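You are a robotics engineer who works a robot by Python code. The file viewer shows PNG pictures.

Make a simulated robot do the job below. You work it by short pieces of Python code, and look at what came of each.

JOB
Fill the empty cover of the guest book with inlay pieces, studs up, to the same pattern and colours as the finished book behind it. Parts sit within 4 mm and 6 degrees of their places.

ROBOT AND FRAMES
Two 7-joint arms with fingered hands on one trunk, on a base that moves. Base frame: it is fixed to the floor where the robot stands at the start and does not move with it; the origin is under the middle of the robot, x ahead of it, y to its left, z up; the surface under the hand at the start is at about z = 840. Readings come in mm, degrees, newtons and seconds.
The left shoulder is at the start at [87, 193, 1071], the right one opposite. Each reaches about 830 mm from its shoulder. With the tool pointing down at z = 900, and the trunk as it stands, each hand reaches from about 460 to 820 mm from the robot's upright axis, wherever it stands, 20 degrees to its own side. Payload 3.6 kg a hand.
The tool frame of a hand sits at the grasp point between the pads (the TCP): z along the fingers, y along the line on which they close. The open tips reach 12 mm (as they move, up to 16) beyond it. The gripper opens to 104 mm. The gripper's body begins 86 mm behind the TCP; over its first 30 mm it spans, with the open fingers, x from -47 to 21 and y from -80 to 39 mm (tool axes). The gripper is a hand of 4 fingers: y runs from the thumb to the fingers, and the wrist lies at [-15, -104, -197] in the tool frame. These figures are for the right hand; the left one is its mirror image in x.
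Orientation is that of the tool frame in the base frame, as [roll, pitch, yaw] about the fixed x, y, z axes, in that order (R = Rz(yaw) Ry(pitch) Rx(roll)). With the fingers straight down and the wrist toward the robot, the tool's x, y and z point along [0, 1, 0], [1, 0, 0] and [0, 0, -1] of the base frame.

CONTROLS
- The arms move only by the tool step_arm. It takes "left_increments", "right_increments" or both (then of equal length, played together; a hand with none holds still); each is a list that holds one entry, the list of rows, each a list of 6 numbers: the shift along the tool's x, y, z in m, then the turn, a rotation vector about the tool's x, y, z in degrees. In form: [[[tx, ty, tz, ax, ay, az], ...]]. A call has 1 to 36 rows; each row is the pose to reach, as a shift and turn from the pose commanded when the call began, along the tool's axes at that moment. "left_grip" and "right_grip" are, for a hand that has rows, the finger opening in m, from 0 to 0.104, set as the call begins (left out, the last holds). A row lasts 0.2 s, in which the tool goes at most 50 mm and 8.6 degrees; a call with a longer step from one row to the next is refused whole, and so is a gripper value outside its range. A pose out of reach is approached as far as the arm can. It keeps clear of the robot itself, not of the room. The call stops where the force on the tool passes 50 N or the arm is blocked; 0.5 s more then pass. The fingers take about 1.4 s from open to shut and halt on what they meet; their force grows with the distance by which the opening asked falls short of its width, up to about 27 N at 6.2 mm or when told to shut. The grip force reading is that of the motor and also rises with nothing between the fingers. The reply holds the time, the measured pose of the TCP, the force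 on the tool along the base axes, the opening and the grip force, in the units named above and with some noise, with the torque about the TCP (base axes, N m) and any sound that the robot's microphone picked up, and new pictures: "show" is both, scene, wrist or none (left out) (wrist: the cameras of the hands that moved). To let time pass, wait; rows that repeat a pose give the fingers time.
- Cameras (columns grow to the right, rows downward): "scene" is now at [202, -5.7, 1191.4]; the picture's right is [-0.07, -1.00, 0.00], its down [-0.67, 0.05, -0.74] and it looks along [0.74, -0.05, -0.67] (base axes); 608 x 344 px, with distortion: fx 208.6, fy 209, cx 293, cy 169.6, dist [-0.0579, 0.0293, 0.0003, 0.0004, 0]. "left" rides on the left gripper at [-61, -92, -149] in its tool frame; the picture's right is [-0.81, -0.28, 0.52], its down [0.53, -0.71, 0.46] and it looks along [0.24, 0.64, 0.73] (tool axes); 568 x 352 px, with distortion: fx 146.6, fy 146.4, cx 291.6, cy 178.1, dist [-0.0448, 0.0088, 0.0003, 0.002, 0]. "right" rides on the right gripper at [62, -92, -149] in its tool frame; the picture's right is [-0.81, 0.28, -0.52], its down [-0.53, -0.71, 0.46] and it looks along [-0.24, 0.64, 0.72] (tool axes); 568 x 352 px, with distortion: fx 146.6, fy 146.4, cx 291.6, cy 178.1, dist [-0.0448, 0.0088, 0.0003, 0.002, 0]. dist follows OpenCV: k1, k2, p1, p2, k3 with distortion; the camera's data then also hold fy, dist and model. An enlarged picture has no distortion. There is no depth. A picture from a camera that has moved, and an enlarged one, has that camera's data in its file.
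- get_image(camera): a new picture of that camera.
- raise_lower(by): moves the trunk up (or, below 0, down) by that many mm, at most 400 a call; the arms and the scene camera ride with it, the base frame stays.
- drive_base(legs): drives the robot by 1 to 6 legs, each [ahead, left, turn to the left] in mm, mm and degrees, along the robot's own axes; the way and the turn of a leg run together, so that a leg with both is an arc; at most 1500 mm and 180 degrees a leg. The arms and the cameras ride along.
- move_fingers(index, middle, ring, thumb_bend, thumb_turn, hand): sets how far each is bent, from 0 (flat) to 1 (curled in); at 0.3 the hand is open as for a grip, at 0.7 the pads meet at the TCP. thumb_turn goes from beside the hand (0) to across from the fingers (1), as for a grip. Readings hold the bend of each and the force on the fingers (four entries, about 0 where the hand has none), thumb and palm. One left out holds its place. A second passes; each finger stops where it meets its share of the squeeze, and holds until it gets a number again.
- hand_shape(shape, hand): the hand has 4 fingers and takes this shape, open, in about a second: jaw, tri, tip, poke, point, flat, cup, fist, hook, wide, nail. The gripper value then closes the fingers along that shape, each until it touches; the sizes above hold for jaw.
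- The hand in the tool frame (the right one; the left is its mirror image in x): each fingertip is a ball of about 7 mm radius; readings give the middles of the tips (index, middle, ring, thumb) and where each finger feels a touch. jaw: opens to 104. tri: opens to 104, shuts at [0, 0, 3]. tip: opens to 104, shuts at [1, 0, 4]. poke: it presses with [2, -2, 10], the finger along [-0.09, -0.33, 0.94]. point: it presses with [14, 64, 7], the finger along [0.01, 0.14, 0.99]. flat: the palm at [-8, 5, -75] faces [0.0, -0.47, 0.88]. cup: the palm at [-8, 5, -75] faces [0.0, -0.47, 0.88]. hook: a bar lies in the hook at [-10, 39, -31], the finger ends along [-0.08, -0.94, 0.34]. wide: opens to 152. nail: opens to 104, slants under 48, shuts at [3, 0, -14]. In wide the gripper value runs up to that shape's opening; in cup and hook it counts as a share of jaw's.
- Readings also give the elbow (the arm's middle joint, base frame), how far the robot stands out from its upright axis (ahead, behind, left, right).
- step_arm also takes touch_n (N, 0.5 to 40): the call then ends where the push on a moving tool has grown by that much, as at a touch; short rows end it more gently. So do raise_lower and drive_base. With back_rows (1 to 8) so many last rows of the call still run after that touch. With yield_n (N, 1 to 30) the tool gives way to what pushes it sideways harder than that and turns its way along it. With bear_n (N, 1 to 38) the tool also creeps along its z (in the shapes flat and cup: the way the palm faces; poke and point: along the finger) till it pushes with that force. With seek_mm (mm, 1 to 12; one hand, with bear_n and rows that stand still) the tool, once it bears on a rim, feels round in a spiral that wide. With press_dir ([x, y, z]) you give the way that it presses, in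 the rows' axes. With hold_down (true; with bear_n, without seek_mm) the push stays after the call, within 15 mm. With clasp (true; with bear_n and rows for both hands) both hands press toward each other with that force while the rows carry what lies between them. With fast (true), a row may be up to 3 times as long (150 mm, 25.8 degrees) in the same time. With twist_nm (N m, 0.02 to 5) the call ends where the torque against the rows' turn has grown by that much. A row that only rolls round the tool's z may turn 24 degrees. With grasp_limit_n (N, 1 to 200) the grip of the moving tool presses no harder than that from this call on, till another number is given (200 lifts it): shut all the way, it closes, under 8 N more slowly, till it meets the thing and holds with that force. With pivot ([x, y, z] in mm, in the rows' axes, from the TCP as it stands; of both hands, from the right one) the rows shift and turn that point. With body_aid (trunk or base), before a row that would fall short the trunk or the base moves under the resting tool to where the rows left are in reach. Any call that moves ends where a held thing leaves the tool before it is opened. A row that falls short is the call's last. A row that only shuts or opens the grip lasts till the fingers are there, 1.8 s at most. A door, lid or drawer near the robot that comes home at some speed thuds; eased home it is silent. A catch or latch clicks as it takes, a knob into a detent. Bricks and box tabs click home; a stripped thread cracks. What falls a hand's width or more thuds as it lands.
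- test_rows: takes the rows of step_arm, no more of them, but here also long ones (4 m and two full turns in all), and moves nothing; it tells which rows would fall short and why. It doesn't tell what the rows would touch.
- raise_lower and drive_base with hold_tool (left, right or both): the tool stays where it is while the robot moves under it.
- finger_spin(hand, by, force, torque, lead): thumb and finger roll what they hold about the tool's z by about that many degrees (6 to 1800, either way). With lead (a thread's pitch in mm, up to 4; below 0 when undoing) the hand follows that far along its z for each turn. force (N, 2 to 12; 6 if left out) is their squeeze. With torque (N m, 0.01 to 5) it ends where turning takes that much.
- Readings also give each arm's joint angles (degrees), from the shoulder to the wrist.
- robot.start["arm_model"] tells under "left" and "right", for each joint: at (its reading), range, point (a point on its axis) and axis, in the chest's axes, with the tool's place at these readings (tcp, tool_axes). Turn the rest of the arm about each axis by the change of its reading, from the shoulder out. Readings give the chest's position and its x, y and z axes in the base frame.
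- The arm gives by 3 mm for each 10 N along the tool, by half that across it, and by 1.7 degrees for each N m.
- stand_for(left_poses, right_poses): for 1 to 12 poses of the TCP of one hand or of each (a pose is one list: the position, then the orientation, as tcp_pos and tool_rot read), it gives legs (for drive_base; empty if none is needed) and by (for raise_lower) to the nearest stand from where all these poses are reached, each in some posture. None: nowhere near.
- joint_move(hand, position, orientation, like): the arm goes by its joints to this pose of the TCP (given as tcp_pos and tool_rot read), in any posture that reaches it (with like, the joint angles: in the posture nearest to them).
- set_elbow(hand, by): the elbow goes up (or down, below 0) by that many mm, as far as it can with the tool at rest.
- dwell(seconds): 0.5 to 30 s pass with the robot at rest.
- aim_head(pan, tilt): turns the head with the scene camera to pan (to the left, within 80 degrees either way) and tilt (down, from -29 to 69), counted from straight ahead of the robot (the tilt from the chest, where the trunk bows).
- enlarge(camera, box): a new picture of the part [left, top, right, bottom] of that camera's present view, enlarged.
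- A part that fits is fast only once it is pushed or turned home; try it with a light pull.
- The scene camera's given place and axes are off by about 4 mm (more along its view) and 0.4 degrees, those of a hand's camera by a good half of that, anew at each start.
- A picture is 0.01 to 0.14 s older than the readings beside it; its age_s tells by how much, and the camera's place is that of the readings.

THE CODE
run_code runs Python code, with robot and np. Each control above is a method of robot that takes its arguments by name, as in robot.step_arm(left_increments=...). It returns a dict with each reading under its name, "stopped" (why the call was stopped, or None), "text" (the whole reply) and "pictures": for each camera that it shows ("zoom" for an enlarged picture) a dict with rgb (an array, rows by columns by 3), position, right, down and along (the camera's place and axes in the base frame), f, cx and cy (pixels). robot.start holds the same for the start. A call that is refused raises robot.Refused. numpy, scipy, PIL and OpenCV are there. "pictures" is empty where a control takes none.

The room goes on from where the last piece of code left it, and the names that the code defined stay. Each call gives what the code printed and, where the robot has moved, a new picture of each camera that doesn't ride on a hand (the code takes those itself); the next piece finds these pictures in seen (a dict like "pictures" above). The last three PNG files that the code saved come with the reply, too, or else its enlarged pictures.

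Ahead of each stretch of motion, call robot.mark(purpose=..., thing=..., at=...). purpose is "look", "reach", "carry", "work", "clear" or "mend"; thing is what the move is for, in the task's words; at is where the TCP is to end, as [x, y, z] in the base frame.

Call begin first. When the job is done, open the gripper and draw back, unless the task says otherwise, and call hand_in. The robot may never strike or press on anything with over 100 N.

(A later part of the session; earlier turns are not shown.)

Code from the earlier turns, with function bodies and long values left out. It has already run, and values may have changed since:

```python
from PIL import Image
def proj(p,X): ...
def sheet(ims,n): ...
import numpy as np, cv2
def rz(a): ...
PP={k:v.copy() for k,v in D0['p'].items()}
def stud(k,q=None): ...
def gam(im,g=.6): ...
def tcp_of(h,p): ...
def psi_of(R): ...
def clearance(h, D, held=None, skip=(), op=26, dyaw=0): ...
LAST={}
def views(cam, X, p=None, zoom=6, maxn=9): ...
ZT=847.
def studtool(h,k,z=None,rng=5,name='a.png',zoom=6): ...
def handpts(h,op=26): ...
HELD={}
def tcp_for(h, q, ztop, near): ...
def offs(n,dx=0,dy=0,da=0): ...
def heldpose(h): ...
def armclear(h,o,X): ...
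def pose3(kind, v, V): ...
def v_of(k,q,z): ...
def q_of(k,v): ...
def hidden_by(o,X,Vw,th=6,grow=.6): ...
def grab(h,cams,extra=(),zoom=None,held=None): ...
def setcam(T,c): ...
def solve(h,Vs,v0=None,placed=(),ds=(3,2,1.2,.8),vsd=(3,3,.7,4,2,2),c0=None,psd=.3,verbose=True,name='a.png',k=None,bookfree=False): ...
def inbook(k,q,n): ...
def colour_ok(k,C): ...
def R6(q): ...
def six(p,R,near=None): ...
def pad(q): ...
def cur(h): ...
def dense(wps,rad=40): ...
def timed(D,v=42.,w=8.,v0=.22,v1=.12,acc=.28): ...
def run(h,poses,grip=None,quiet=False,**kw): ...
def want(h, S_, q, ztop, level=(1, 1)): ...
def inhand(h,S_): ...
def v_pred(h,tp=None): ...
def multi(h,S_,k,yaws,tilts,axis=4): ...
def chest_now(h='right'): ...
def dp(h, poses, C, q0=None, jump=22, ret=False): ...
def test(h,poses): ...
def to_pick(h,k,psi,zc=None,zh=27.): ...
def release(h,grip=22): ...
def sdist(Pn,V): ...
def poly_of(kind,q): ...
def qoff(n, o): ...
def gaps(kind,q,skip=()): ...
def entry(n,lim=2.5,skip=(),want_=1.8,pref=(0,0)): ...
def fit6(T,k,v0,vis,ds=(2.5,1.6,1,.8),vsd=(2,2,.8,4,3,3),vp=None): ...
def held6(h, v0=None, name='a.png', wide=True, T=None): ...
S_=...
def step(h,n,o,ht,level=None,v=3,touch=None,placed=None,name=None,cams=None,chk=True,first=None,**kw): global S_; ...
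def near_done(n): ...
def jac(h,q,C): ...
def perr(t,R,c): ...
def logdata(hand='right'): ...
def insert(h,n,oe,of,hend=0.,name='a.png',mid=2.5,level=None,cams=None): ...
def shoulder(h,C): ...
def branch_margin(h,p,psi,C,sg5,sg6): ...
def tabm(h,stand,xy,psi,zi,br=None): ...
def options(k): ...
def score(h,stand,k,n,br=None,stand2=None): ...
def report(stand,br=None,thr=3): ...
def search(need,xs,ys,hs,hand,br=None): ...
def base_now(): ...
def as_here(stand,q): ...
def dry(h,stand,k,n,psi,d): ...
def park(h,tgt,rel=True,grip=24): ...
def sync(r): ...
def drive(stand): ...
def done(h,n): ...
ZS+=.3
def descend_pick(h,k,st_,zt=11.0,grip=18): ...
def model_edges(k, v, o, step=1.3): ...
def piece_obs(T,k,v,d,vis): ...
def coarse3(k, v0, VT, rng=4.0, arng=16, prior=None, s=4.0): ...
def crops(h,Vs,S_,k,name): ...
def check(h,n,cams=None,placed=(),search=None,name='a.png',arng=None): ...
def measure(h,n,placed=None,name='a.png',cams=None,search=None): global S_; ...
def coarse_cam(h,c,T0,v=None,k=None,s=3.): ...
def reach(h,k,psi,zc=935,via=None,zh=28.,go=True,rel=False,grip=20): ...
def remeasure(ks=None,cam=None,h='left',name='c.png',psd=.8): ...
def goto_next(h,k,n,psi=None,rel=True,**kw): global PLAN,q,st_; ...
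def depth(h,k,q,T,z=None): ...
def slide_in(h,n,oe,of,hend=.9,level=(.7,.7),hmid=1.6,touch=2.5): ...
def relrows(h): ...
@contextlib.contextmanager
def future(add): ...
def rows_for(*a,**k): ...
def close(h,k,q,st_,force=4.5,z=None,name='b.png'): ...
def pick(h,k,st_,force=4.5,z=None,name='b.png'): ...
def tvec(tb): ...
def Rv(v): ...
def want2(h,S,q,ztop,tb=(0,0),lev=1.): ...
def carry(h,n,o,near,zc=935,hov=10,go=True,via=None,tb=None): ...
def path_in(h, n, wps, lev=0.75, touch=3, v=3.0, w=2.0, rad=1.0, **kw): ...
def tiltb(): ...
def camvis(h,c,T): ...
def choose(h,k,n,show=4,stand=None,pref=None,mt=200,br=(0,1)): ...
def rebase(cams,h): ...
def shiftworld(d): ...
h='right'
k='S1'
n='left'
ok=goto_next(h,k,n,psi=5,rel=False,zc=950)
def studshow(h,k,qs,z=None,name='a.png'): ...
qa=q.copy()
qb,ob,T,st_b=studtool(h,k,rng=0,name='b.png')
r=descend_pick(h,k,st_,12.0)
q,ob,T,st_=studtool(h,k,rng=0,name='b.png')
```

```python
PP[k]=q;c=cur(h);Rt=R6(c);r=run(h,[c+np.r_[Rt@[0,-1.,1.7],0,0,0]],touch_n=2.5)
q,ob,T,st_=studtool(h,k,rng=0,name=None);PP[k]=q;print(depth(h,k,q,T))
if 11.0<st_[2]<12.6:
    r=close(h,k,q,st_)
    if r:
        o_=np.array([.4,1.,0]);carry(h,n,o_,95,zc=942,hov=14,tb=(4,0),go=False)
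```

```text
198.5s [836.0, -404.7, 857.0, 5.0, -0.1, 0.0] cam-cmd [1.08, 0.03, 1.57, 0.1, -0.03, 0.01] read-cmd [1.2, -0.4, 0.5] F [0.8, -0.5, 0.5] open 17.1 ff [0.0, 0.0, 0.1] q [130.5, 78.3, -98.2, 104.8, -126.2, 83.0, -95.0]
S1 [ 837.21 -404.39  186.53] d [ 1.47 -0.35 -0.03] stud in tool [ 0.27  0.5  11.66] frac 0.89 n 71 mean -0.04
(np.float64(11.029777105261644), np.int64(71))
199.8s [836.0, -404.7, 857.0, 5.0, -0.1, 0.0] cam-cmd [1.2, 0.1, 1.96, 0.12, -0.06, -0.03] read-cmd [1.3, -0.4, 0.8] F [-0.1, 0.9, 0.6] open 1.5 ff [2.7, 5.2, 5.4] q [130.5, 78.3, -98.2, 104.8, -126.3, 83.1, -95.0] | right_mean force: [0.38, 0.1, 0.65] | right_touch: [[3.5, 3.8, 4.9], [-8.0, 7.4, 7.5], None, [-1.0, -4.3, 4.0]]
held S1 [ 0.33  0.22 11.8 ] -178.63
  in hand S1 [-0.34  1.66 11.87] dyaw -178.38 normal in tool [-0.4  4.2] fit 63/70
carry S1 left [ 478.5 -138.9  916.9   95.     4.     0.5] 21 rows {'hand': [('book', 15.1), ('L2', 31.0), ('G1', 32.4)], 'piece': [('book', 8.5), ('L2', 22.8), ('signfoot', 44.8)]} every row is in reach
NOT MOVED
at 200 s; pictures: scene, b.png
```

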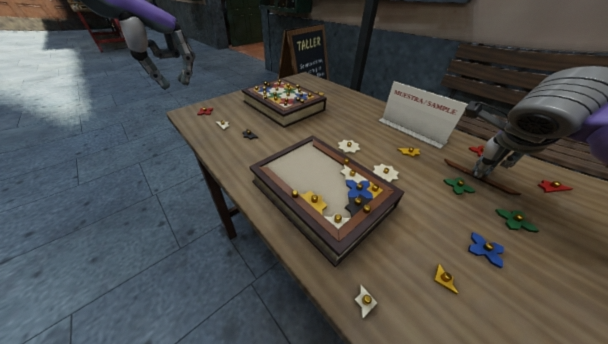

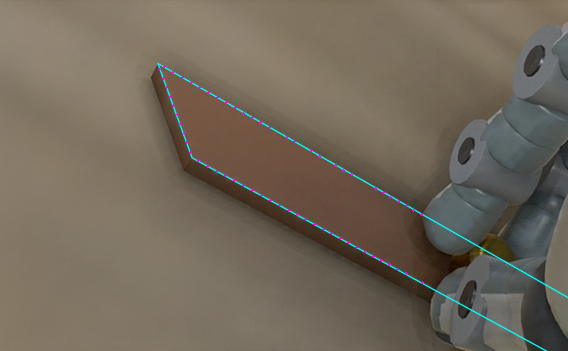

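```python
Rt=tcp_of(h,LAST[h][1])[1];HELD[h]['R']=Rt.T@rz(psi_of(Rt)+HELD[h]['dyaw'])
r=carry(h,n,o_,95,zc=942,hov=14,tb=(4,0))
if r: held6(h,name='b.png');measure(h,n,search=True);print(tiltb())
```

```text
carry S1 left [ 478.5 -138.9  916.9   95.     4.     0.5] 21 rows {'hand': [('book', 15.1), ('L2', 31.0), ('G1', 32.4)], 'piece': [('book', 8.5), ('L2', 22.8), ('signfoot', 44.8)]} every row is in reach
204.4s [478.5, -138.9, 916.9, 95.0, 4.0, 0.5] cam-cmd [-0.81, -1.81, 1.63, 0.1, 0.23, 0.15] read-cmd [0.2, -0.6, 0.2] F [0.2, 0.1, 0.3] open 2.4 ff [2.9, 3.6, 4.0] q [133.1, 37.6, -92.6, 105.3, -108.1, 57.1, -139.4] | right_touch: [[4.5, 5.1, 5.4], [-6.2, 7.2, 4.0], None, [-1.3, -3.0, 2.6]]
  in hand S1 [-0.59  2.08 11.95] dyaw 179.49 normal in tool [0.  3.1] fit 69/69
  fit right 96/97 scene 118/125 left 112/131 sd [0.14, 0.1, 0.13, 0.1, 0.46, 0.12] in tool [-0.68, 1.31, 10.76] 178.96 tcp-cmd [-0.34, -0.37, 0.08]
  => off [ 0.13 -0.22 -2.52] height 15.56 tilt [ 0.05 -0.43]
  gaps {'wall': -2.33, 'L2': -0.9, 'L1': 2.43} neighbours moved {}
[ 0.   -0.44]
at 204 s; pictures: scene, b.png, a.png
```

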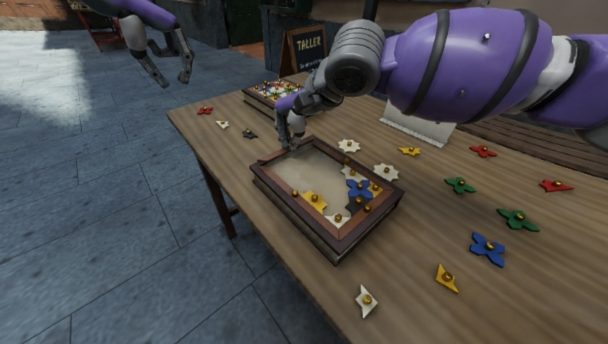

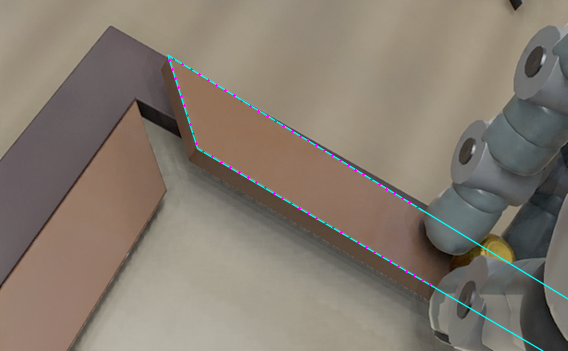

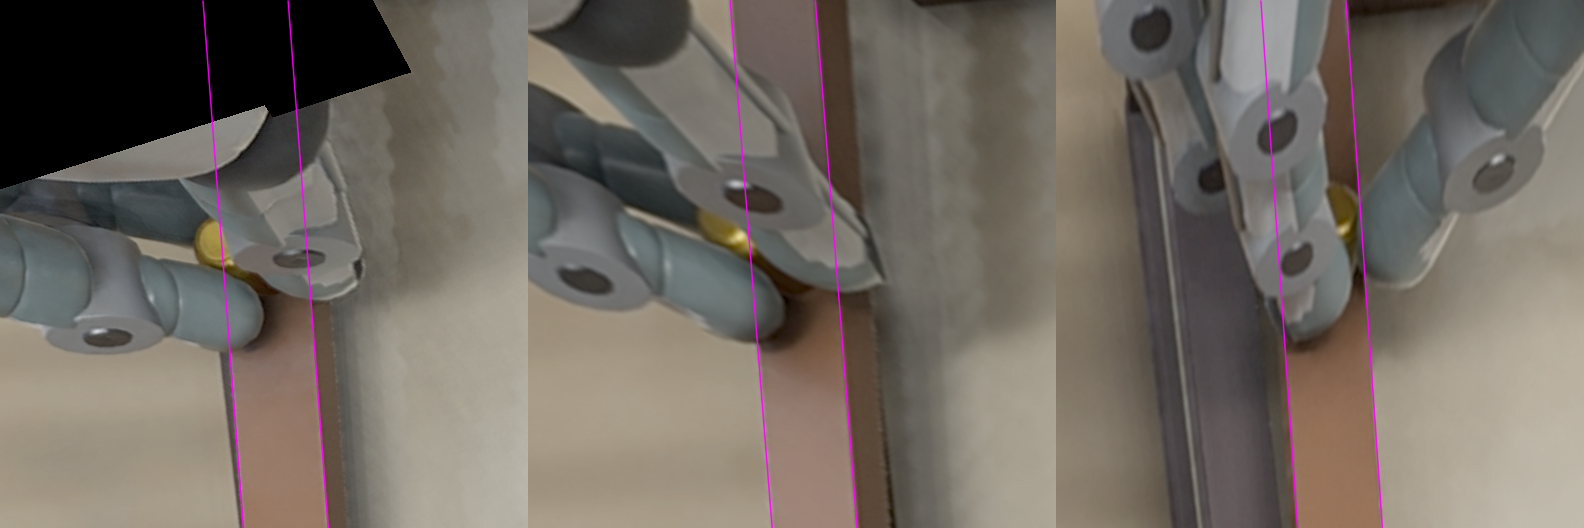

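```python
path_in(h,n,[(.4,.2,0,11,1,0),(.4,.2,0,8.,1.5,0)],v=3,w=1.5,touch=2.5);print(tiltb())
```

```text
move [0.43, 0.17, -7.61, 2.51, 1.39, 0.78] 4 rows
205.7s [478.8, -139.2, 909.7, 97.5, 5.4, 1.3] cam-cmd [0.1, -0.39, 2.07, -0.08, 0.22, 0.06] read-cmd [0.6, 0.9, -0.2] F [0.6, 0.9, -0.3] open 0.0 ff [2.1, 4.0, 3.9] q [131.5, 38.9, -92.4, 105.6, -108.6, 53.8, -142.2] | right_touch: [[3.8, 4.3, 4.5], [-6.5, 7.6, 3.4], None, [-0.4, -4.0, 4.5]]
  fit right 96/97 scene 98/109 left 102/121 sd [0.14, 0.13, 0.17, 0.13, 0.5, 0.19] in tool [-0.81, 1.64, 10.96] -178.69 tcp-cmd [0.89, 0.72, 0.51]
  => off [1.88 1.51 2.14] height 8.28 tilt [4.49 0.6 ]
  gaps {'wall': -3.55, 'L2': 2.63, 'L1': 0.87} neighbours moved {}
[4.53 0.08]
at 206 s; pictures: scene, a.png
```

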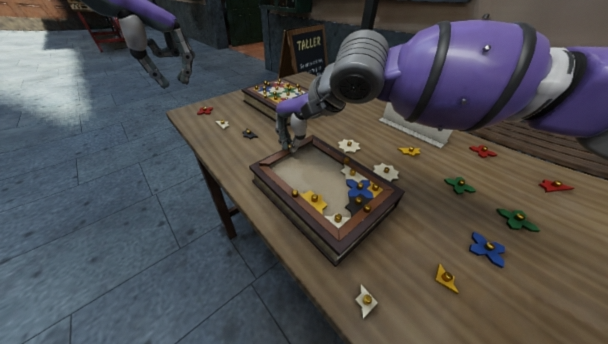

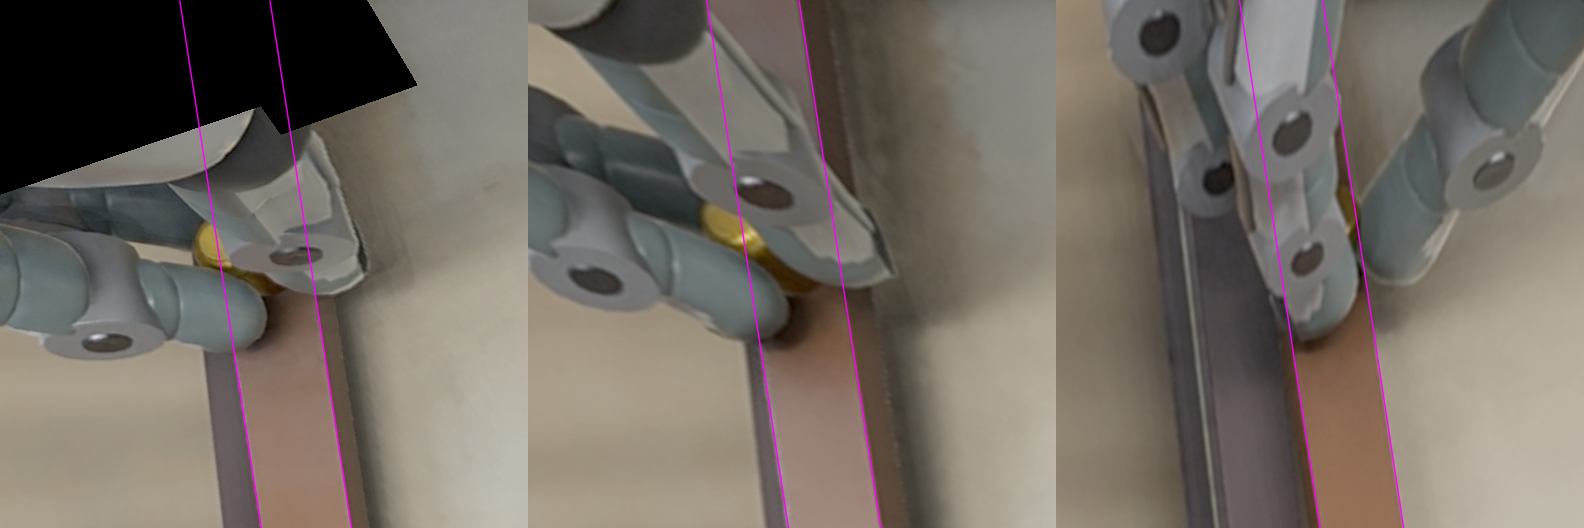

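```python
measure(h,n);print(tiltb());t_=tiltb()
path_in(h,n,[(.4,0.,0,7.2,min(t_[0],4),0)],v=2,w=1.2,touch=2.5);print(tiltb())
```

```text
fit right 97/97 scene 99/109 left 103/120 sd [0.14, 0.13, 0.17, 0.13, 0.49, 0.19] in tool [-0.83, 1.67, 10.95] -178.67 tcp-cmd [0.89, 0.72, 0.51]
  => off [1.9  1.55 2.16] height 8.28 tilt [4.64 0.62]
  gaps {'wall': -3.61, 'L2': 2.66, 'L1': 0.88} neighbours moved {}
[4.68 0.08]
  move [-1.42, -1.56, -1.04, -2.17, -0.64, -0.19] 3 rows
206.8s [477.4, -140.8, 908.6, 95.4, 4.8, 1.1] cam-cmd [2.24, 0.08, 1.25, -0.13, 0.11, -0.05] read-cmd [1.2, -0.1, -0.1] F [0.5, -0.1, -0.9] open 0.0 ff [2.1, 3.9, 4.1] q [131.7, 38.5, -92.7, 106.0, -109.7, 55.5, -139.0] | right_touch: [[4.2, 3.5, 4.7], [-5.5, 7.6, 3.8], None, [-0.8, -4.8, 3.9]]
  fit right 97/97 scene 110/123 left 111/127 sd [0.14, 0.1, 0.13, 0.09, 0.49, 0.14] in tool [-0.87, 1.67, 10.89] -178.63 tcp-cmd [2.64, 0.6, -0.13]
  => off [ 2.17 -0.36 -0.03] height 6.63 tilt [3.9  0.38]
  gaps {'wall': -0.83, 'L2': -0.44, 'L1': 2.02} neighbours moved {}
[ 3.91 -0.07]
at 207 s; pictures: scene, a.png
```

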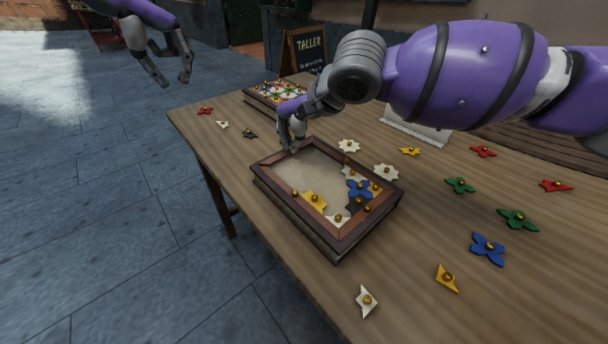

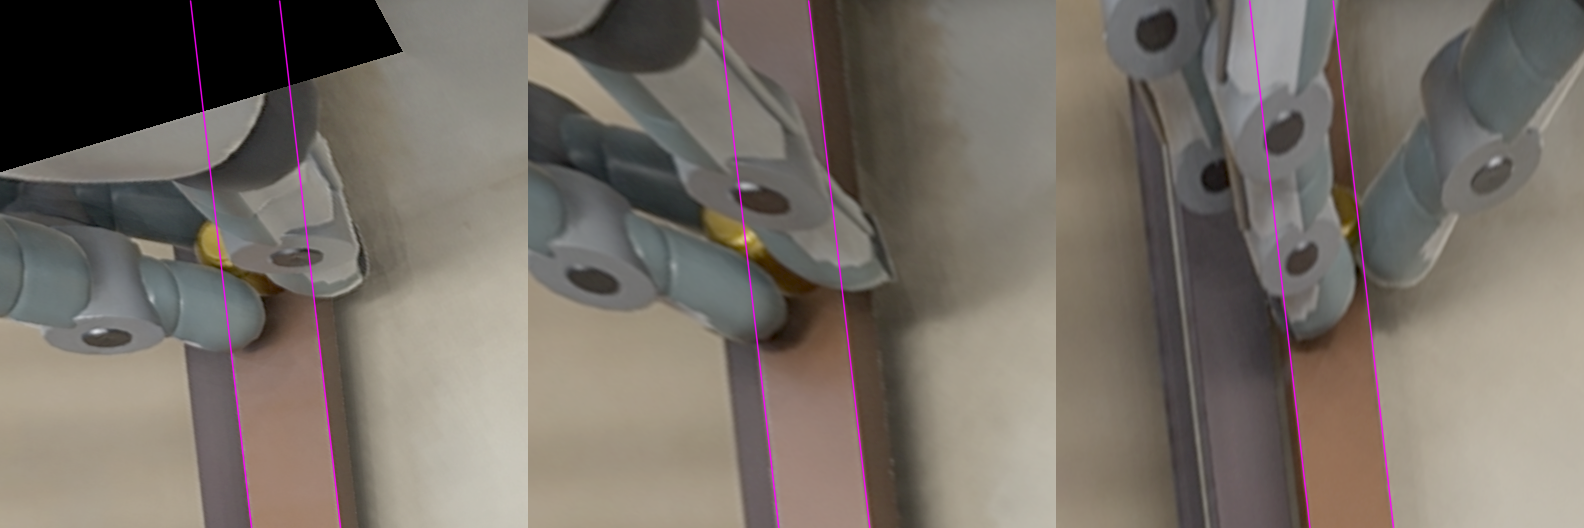

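```python
t_=tiltb();path_in(h,n,[(.35,-.35,0,6.55,*t_)],v=1.5,w=1.2,touch=2.5);print(tiltb())
```

```text
move [-1.81, -0.19, -0.08, 0.03, -0.0, 0.0] 3 rows
207.8s [475.6, -141.0, 908.6, 95.4, 4.8, 1.1] cam-cmd [1.4, 1.35, 0.6, -0.07, 0.11, -0.01] read-cmd [1.9, 1.5, -0.8] F [-0.5, 0.0, -0.9] open 0.0 ff [2.4, 3.6, 4.1] q [131.6, 38.1, -92.6, 106.0, -110.0, 55.7, -138.6] | right_touch: [[4.3, 3.8, 3.9], [-5.4, 6.6, 4.7], None, [-0.3, -2.8, 3.8]]
  fit right 97/98 scene 104/116 left 108/128 sd [0.14, 0.1, 0.15, 0.1, 0.47, 0.16] in tool [-0.52, 1.73, 11.11] -179.01 tcp-cmd [1.44, 1.57, -0.18]
  => off [-1.08  0.85 -0.4 ] height 6.29 tilt [2.59 2.26]
  gaps {'wall': -0.48, 'L2': 2.34, 'L1': 0.83} neighbours moved {}
[2.83 1.95]
at 208 s; pictures: scene, a.png
```

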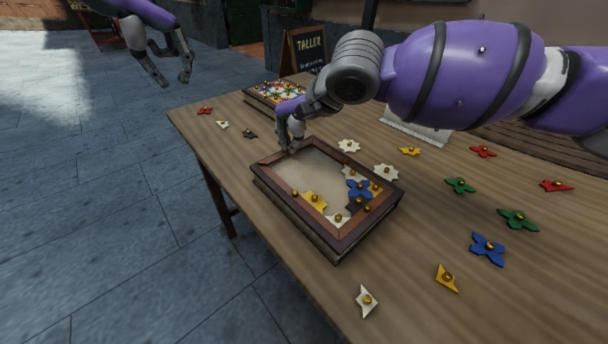

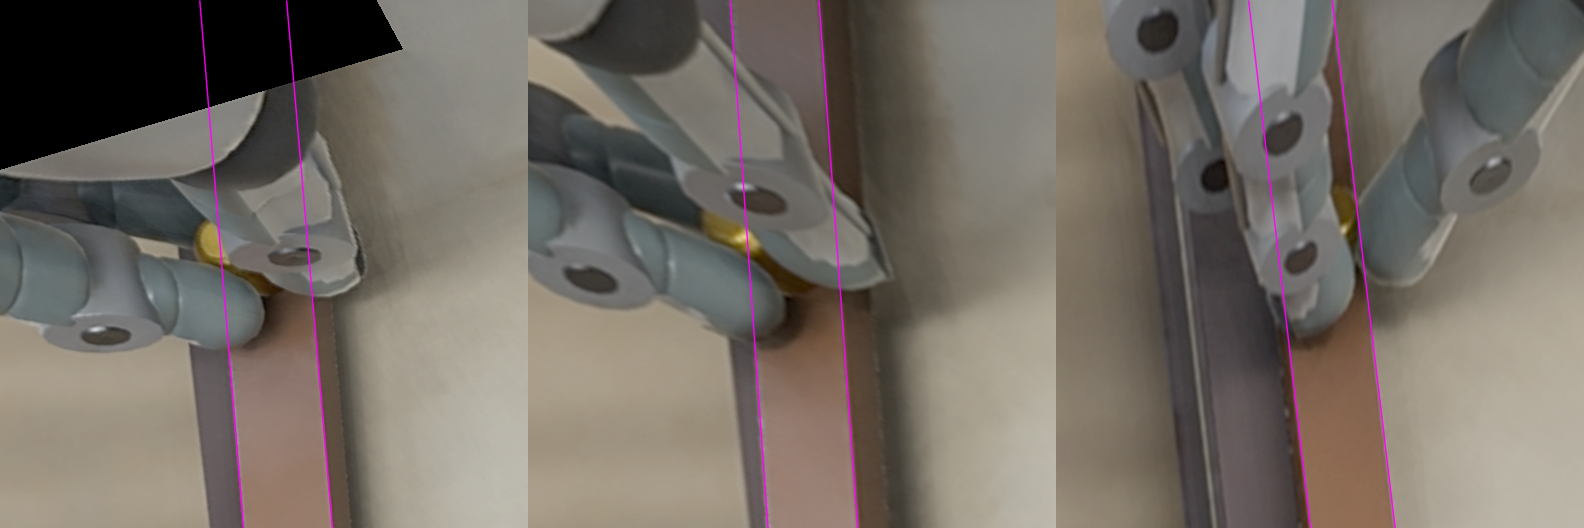

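```python
t_=tiltb();path_in(h,n,[(.3,-.35,.1,6.1,*t_),(.3,-.4,.1,4.2,*t_)],v=1.5,w=1.2,touch=2.5,rad=.4);print(tiltb())
```

```text
move [1.53, -1.08, -2.09, 0.5, 0.01, 0.02] 4 rows
209.1s [477.1, -142.1, 906.5, 95.9, 4.8, 1.1] cam-cmd [0.08, 0.77, 1.49, -0.13, 0.16, 0.15] read-cmd [1.2, -0.2, 0.9] F [-0.1, -0.3, -0.6] open 0.0 ff [2.4, 3.7, 4.1] q [131.4, 38.7, -92.6, 106.3, -109.7, 55.3, -139.4] | right_touch: [[4.2, 4.4, 4.5], [-6.5, 6.7, 5.3], None, [-0.1, -3.4, 4.3]]
  fit right 79/85 scene 96/103 left 110/125 sd [0.15, 0.1, 0.14, 0.09, 0.48, 0.14] in tool [-0.36, 1.76, 11.16] -178.54 tcp-cmd [1.85, 0.39, 0.23]
  => off [ 0.4  -1.58  0.56] height 4.57 tilt [2.68 2.34]
  gaps {'wall': 1.02, 'L2': 0.36, 'L1': -0.71} neighbours moved {}
[2.93 2.01]
at 209 s; pictures: scene, a.png
```

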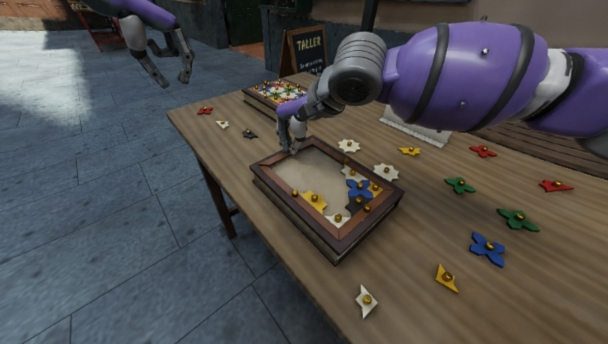

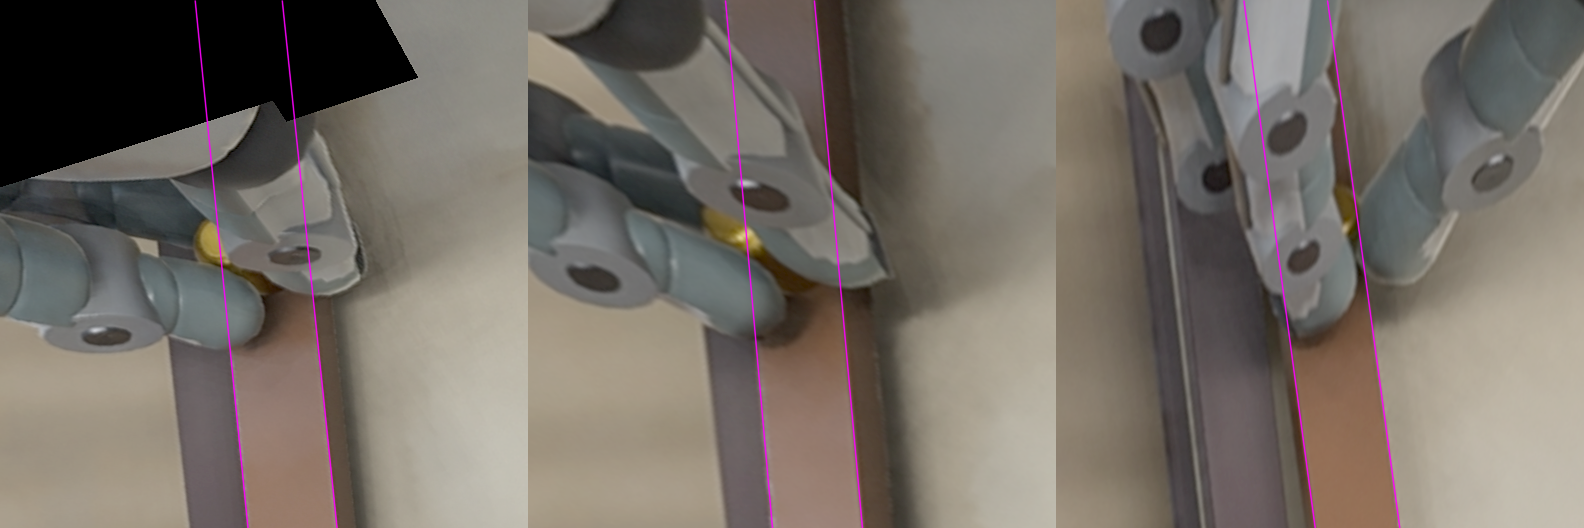

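```python
t_=tiltb();path_in(h,n,[(.4,-.3,.1,4.5,*t_),(.4,-.3,.1,2.8,2.5,.3)],v=1.5,w=1.0,touch=2.5,rad=.4);print(tiltb())
```

```text
move [-0.51, 1.32, -1.76, -0.43, -0.24, -1.77] 4 rows
210.4s [476.6, -140.7, 904.7, 95.5, 4.6, -0.7] cam-cmd [2.41, 1.87, 0.73, -0.12, 0.06, -0.36] read-cmd [1.8, 1.1, -0.9] F [-0.4, -0.5, 0.6] open 0.0 ff [2.4, 3.5, 4.1] q [131.8, 37.5, -93.3, 106.3, -111.7, 56.8, -138.1] | right_touch: [[4.0, 4.2, 5.0], [-6.5, 6.9, 4.3], None, [-0.9, -3.0, 3.6]]
  fit right 63/63 scene 79/82 left 72/88 sd [0.16, 0.11, 0.15, 0.1, 0.49, 0.15] in tool [-0.49, 1.72, 11.14] -178.75 tcp-cmd [2.13, 1.33, -0.37]
  => off [ 0.97  0.55 -0.03] height 2.21 tilt [2.18 0.75]
  gaps {'wall': 0.33, 'L2': 1.06, 'L1': 1.81} neighbours moved {}
[2.25 0.49]
at 210 s; pictures: scene, a.png
```

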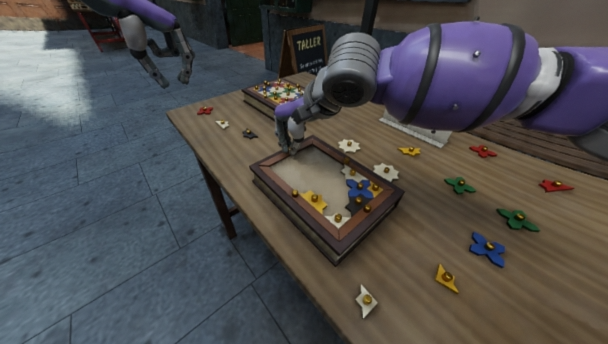

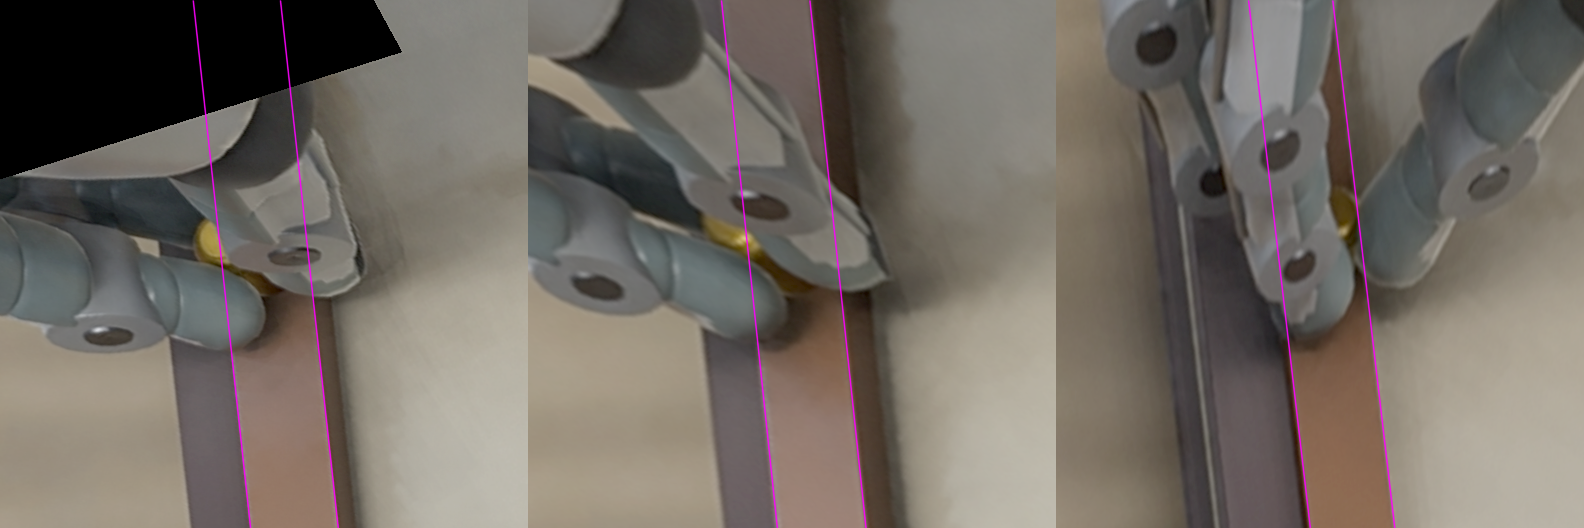

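```python
t_=tiltb();path_in(h,n,[(.4,.65,0,1.0,t_[0]*.7,.2)],v=1.5,w=1.0,touch=3);print(tiltb())
if abs(S_['off'][:2]).max()<2 and S_['v'][2]-ZS<1.9:
    done(h,n);print(relrows(h)[0]-cur(h));reach(h,'R1',-5,zc=945,rel=True,go=False);reach(h,'R1',-5,zc=945,rel=True,go=False,via=[np.r_[780,-400,945,20]])
```

```text
move [-0.64, 0.16, -1.19, 0.05, -0.63, -0.37] 2 rows
210.9s [476.0, -140.6, 903.5, 95.5, 3.9, -1.0] cam-cmd [0.23, 1.28, 1.45, -0.11, 0.09, 0.15] read-cmd [1.8, 0.8, 1.9] F [0.4, 0.0, -0.2] open 0.0 ff [2.5, 3.5, 4.2] q [131.9, 37.0, -93.2, 105.8, -110.9, 57.2, -138.5] | right_touch: [[4.0, 3.8, 4.3], [-5.9, 7.3, 3.9], None, [-0.6, -3.5, 3.7]]
  fit right 61/61 scene 79/83 left 75/85 sd [0.17, 0.11, 0.14, 0.1, 0.49, 0.14] in tool [-0.58, 1.59, 11.07] -178.76 tcp-cmd [1.51, 1.35, 0.58]
  => off [-0.22  0.62 -0.02] height 2.01 tilt [1.11 0.38]
  gaps {'wall': 0.27, 'L2': 1.96, 'L1': 1.02} neighbours moved {}
[1.15 0.25]
at 211 s; pictures: scene, a.png
```

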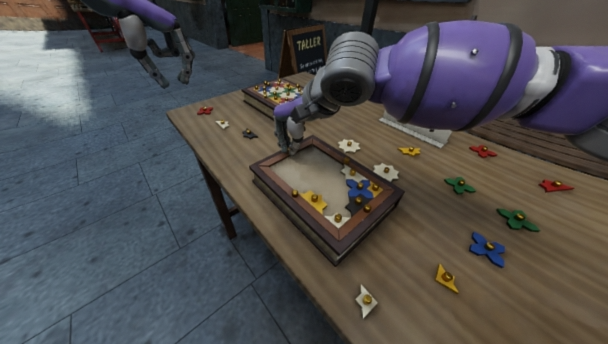

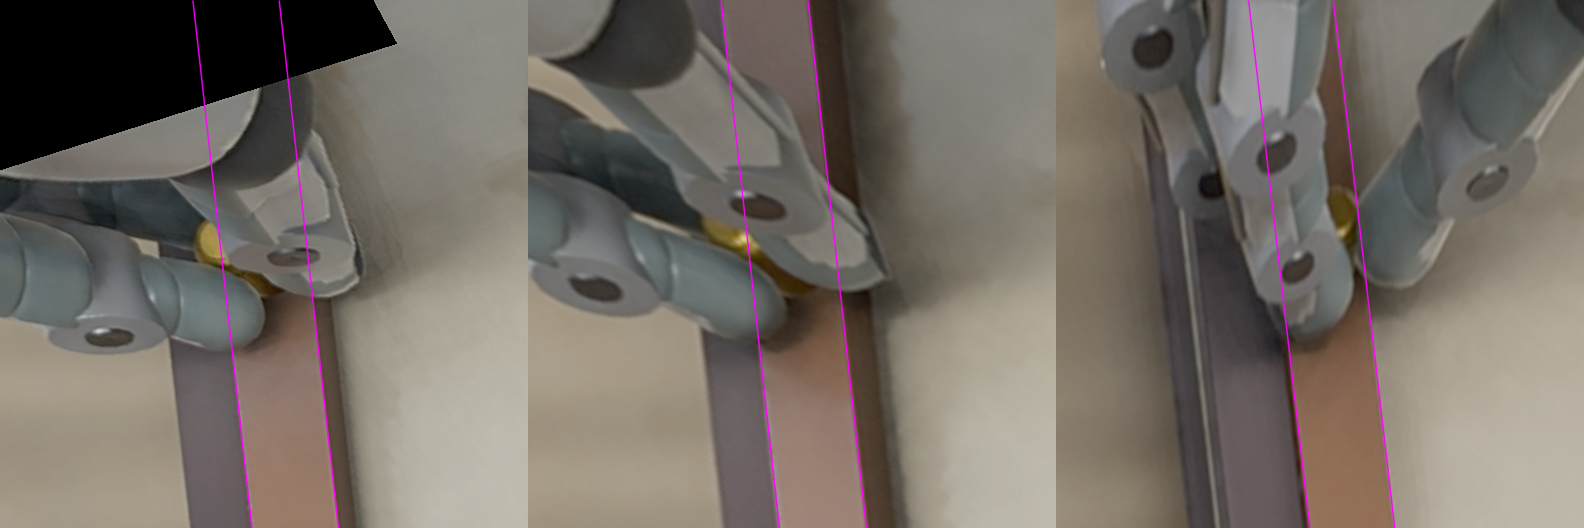

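```python
done(h,n);print((relrows(h)[0]-cur(h)).round(2))
reach(h,'R1',-5,zc=945,rel=True,go=False);reach(h,'R1',-5,zc=945,rel=True,go=False,via=[np.r_[760,-410,945,25]])
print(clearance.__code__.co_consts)
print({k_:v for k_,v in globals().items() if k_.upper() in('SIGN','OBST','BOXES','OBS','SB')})
r=robot.get_image(camera='scene');p=r['pictures']['scene'];uv=proj(p,np.array([[900,-280,900.]]))[0];z=robot.enlarge(camera='scene',box=[int(uv[0]-80),int(uv[1]-55),int(uv[0]+80),int(uv[1]+45)])
```

```text
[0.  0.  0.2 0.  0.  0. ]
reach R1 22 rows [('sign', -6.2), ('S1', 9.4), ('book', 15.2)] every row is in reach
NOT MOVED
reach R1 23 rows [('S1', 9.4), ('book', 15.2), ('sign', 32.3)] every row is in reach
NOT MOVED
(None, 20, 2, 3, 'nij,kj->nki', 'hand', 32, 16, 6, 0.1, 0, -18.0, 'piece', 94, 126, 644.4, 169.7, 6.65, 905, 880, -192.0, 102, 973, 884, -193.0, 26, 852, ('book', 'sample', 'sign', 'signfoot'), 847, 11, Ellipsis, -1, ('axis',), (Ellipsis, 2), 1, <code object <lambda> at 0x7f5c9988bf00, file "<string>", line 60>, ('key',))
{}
at 211 s; pictures: scene, 1519_zoom.png
```

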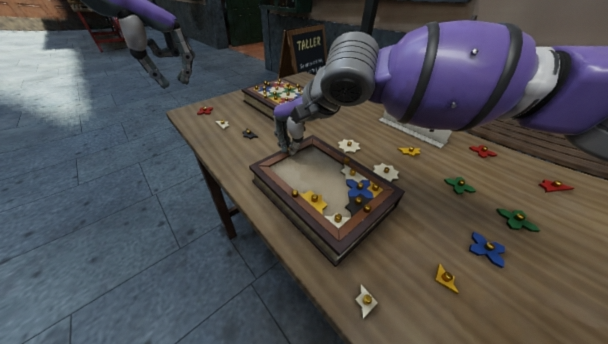

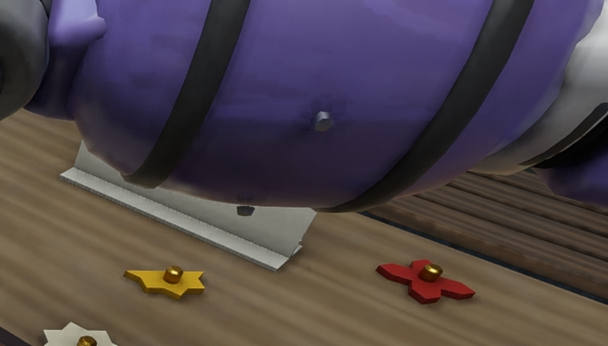

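```python
def relrows(h):
    c=cur(h);ht=S_['v'][2]-ZS;z0=float(np.clip(.9-ht,-.9,.6))
    if LAST[h][0][h+'_force'][2]>1.3: z0=max(z0,.3)
    return [c+[0,0,dz,0,0,0] for dz in(z0,z0+.6,z0+4.5,13)]
print(dry(h,base_now(),'R1','cNR',-2,-15))
k='R1';n='cNR';ok=goto_next(h,k,n,psi=-2,zc=945,via=[np.r_[770,-410,945,22]]);print(ok,PLAN);o_=entry(n)
```

```text
every row is in reach
   R1 cNR score 39.5 psi -10 turn -15 margin 10 ('sign', 13.8) ('K1', 6.8)
   R1 cNR score 38.5 psi -5 turn -15 margin 8 ('sign', 16.3) ('K1', 6.0)
   R1 cNR score 37.9 psi 0 turn -15 margin 7 ('sign', 20.6) ('K1', 5.0)
reach R1 23 rows [('S1', 9.1), ('book', 14.7), ('L2', 32.7)] every row is in reach
216.8s [957.5, -370.4, 875.0, -2.0, 0.0, 0.0] cam-cmd [1.45, 0.43, 2.5, -0.34, 0.01, 0.02] read-cmd [1.4, -0.0, 0.8] F [0.3, -0.4, -0.3] open 19.6 ff [0.0, 0.1, 0.1] q [130.4, 61.5, -97.1, 64.0, -121.1, 74.8, -109.9]
R1 [ 957.02 -367.86   21.65] d [-0.5   2.53 -0.23] stud in tool [ 2.01 -2.03 30.5 ] frac 0.93 n 104 mean -0.01
  placed: far [0.7, -0.2, -0.1]; right [-0.0, -0.6, -0.0]; near [-0.3, 0.0, 0.0]; qFR [0.9, -1.0, -0.2]; qNR [-0.4, -0.7, 0.8]; cFR [1.1, -0.8, 0.2]; hFR [1.0, -0.1, 0.0]; hNR [-0.8, 1.4, -0.0]; hR [2.0, -0.6, 0.2]; left [0.2, 0.0, 0.3] moved [0.4, -0.6, 0.3]
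True ('R1', 'cNR', -2, -15)
entry cNR [0.59 0.45 0.  ] {'wall': 17.5, 'S2': 1.74, 'L1': 1.64, 'Wq1': 1.59, 'B1': 1.92, 'Yh1': 1.59, 'K1': 1.73}
at 217 s; pictures: scene, b.png, c.png
```

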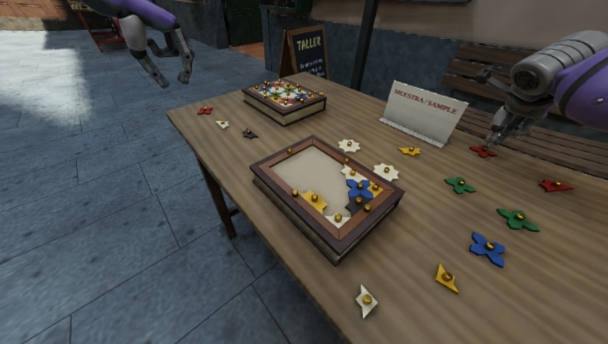

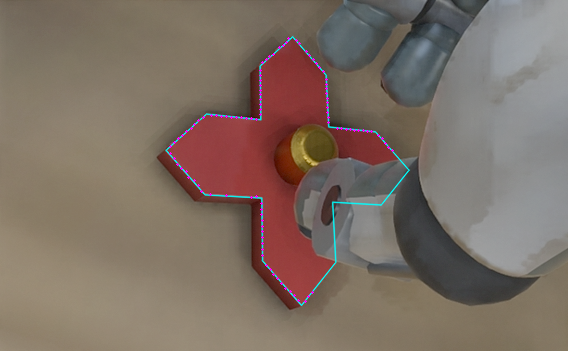

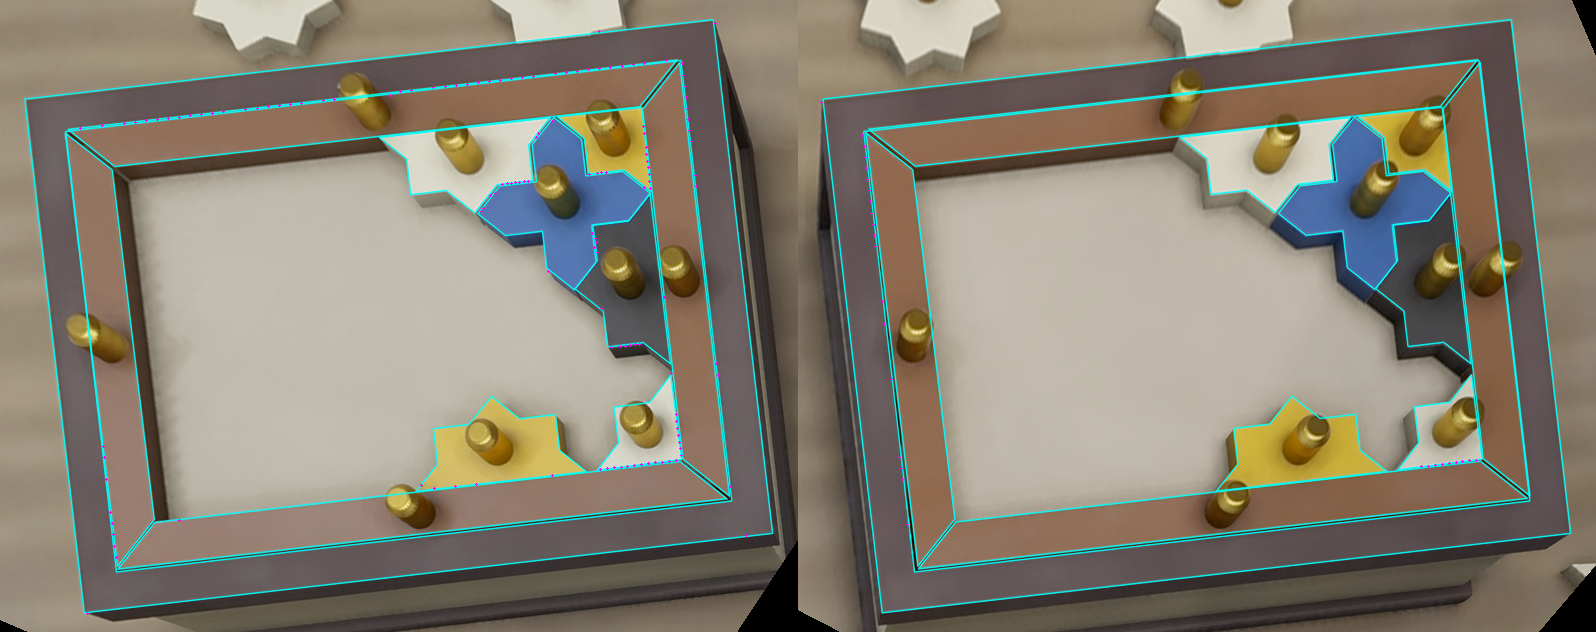

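```python
ims=[]
for c,w in(('scene',40),('left',30)):
    p=robot.get_image(camera=c)['pictures'][c];uv=proj(p,np.array([[880,-300,985.]]))[0]
    z=robot.enlarge(camera=c,box=[int(uv[0]-w),int(uv[1]-w*.6),int(uv[0]+w),int(uv[1]+w*.6)])['pictures']['zoom'];im=gam(z['rgb'],.7).copy()
    for X in[LAST[h][1]['position'],np.array(LAST[h][1]['position'])-[0,0,19]]: cv2.circle(im,tuple(np.round(proj(z,np.array([X]))[0]).astype(int)),3,(255,0,0),-1)
    ims.append(cv2.resize(im,(780,468)))
Image.fromarray(sheet(ims,2)).save('a.png');print(LAST[h][1]['position'])
```

```text
[ 869.8 -304.8 1026.1]
at 217 s; pictures: a.png
```

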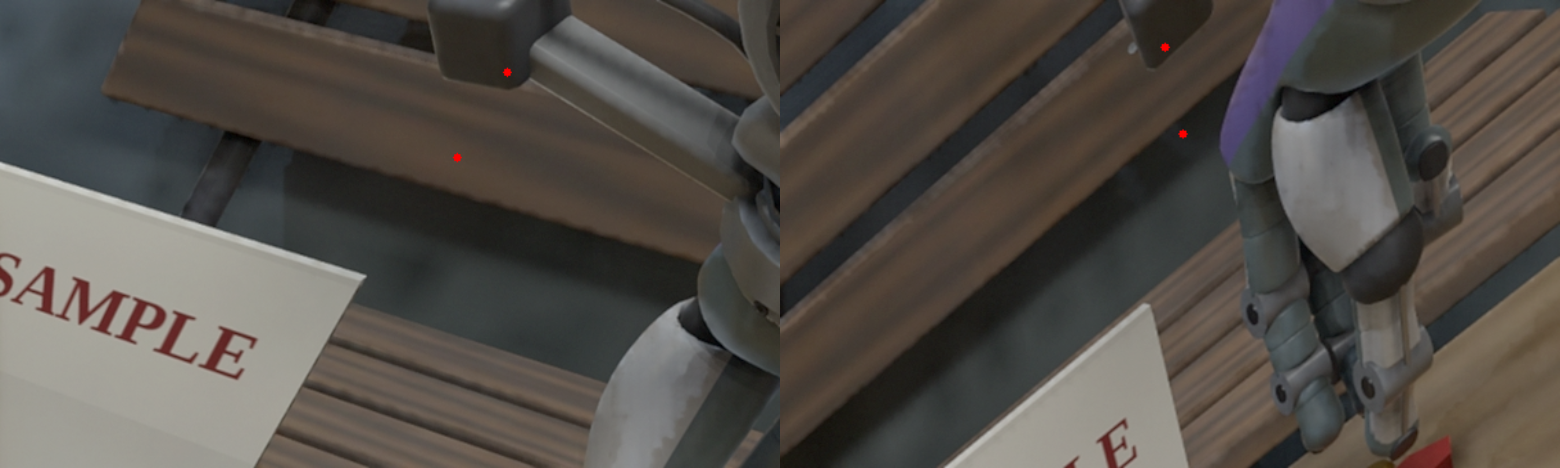

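```python
r=pick(h,k,st_)
if r:
    r=carry(h,n,o_,PLAN[2]+PLAN[3],zc=940,hov=10.5,via=[np.r_[800,-375,940,-5]])
    if r: measure(h,n,search=True);print(tiltb())
```

```text
218.5s [954.9, -368.7, 857.4, -2.1, -0.0, 0.0] cam-cmd [0.85, -1.27, 2.32, -0.19, 0.01, -0.05] read-cmd [1.1, 0.1, 0.9] F [1.0, 0.5, 3.5] open 17.8 ff [1.8, 0.1, 0.1] q [128.4, 61.9, -97.4, 65.4, -121.8, 73.3, -107.6] | right_touch: [[8.5, 16.9, 11.4], None, None, None]
R1 [ 957.39 -368.85   20.89] d [ 0.37 -0.99 -0.76] stud in tool [ 1.14  1.64 12.73] frac 0.83 n 49 mean -0.03
  z cam 12.7 read 11.6 vision 14.3 (41) -> 13.0
219.2s [954.9, -368.7, 857.4, -2.1, -0.0, 0.0] cam-cmd [0.07, -0.25, 2.51, -0.18, -0.03, -0.21] read-cmd [0.6, 0.2, 0.2] F [1.2, -0.4, 2.8] open 3.4 ff [4.4, 0.7, 1.6] q [128.4, 61.9, -97.4, 65.4, -121.8, 73.4, -107.6] | right_mean force: [0.44, -0.28, 2.83] | right_touch: [[4.7, 8.9, 9.9], [-3.5, 5.5, 4.4], None, [-0.1, -5.3, 4.1]]
held R1 [ 0.6   1.77 11.8 ] 23.17
  in hand R1 [ 1.47 -0.31 11.72] dyaw 23.17 normal in tool [2.3 1.9] fit 57/75
carry R1 cNR [ 466.3 -309.2  913.4  -16.6    0.     0. ] 22 rows {'hand': [('book', 13.6), ('Wq1', 15.7), ('K1', 17.5)], 'piece': [('Wq1', 4.7), ('book', 7.0), ('K1', 9.2)]} every row is in reach
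224.0s [466.3, -309.2, 913.4, -16.6, 0.0, 0.0] cam-cmd [-2.13, 1.01, 0.03, 0.28, -0.32, -0.2] read-cmd [-1.4, 0.4, -0.4] F [-0.1, -0.3, 0.1] open 2.7 ff [3.6, 1.5, 4.4] q [153.3, 19.7, -109.3, 118.3, -77.2, 106.9, -12.5] | right_touch: [[6.1, 4.8, 4.5], [-3.8, 3.9, 3.0], None, [-0.2, -4.8, 4.2]]
  fit right 50/67 scene 54/98 left 96/100 sd [0.12, 0.11, 0.16, 0.27, 0.53, 0.32] in tool [1.93, 0.2, 11.55] 28.61 tcp-cmd [-0.64, -2.35, -0.65]
  => off [-0.36 -1.27  5.59] height 9.92 tilt [-2.34 -1.35]
  gaps {'S2': 0.17, 'L1': 0.85, 'Wq1': -2.13, 'B1': 3.63, 'Yh1': -1.1, 'K1': -0.11} neighbours moved {}
[-2.48 -1.07]
at 224 s; pictures: scene, b.png, a.png
```

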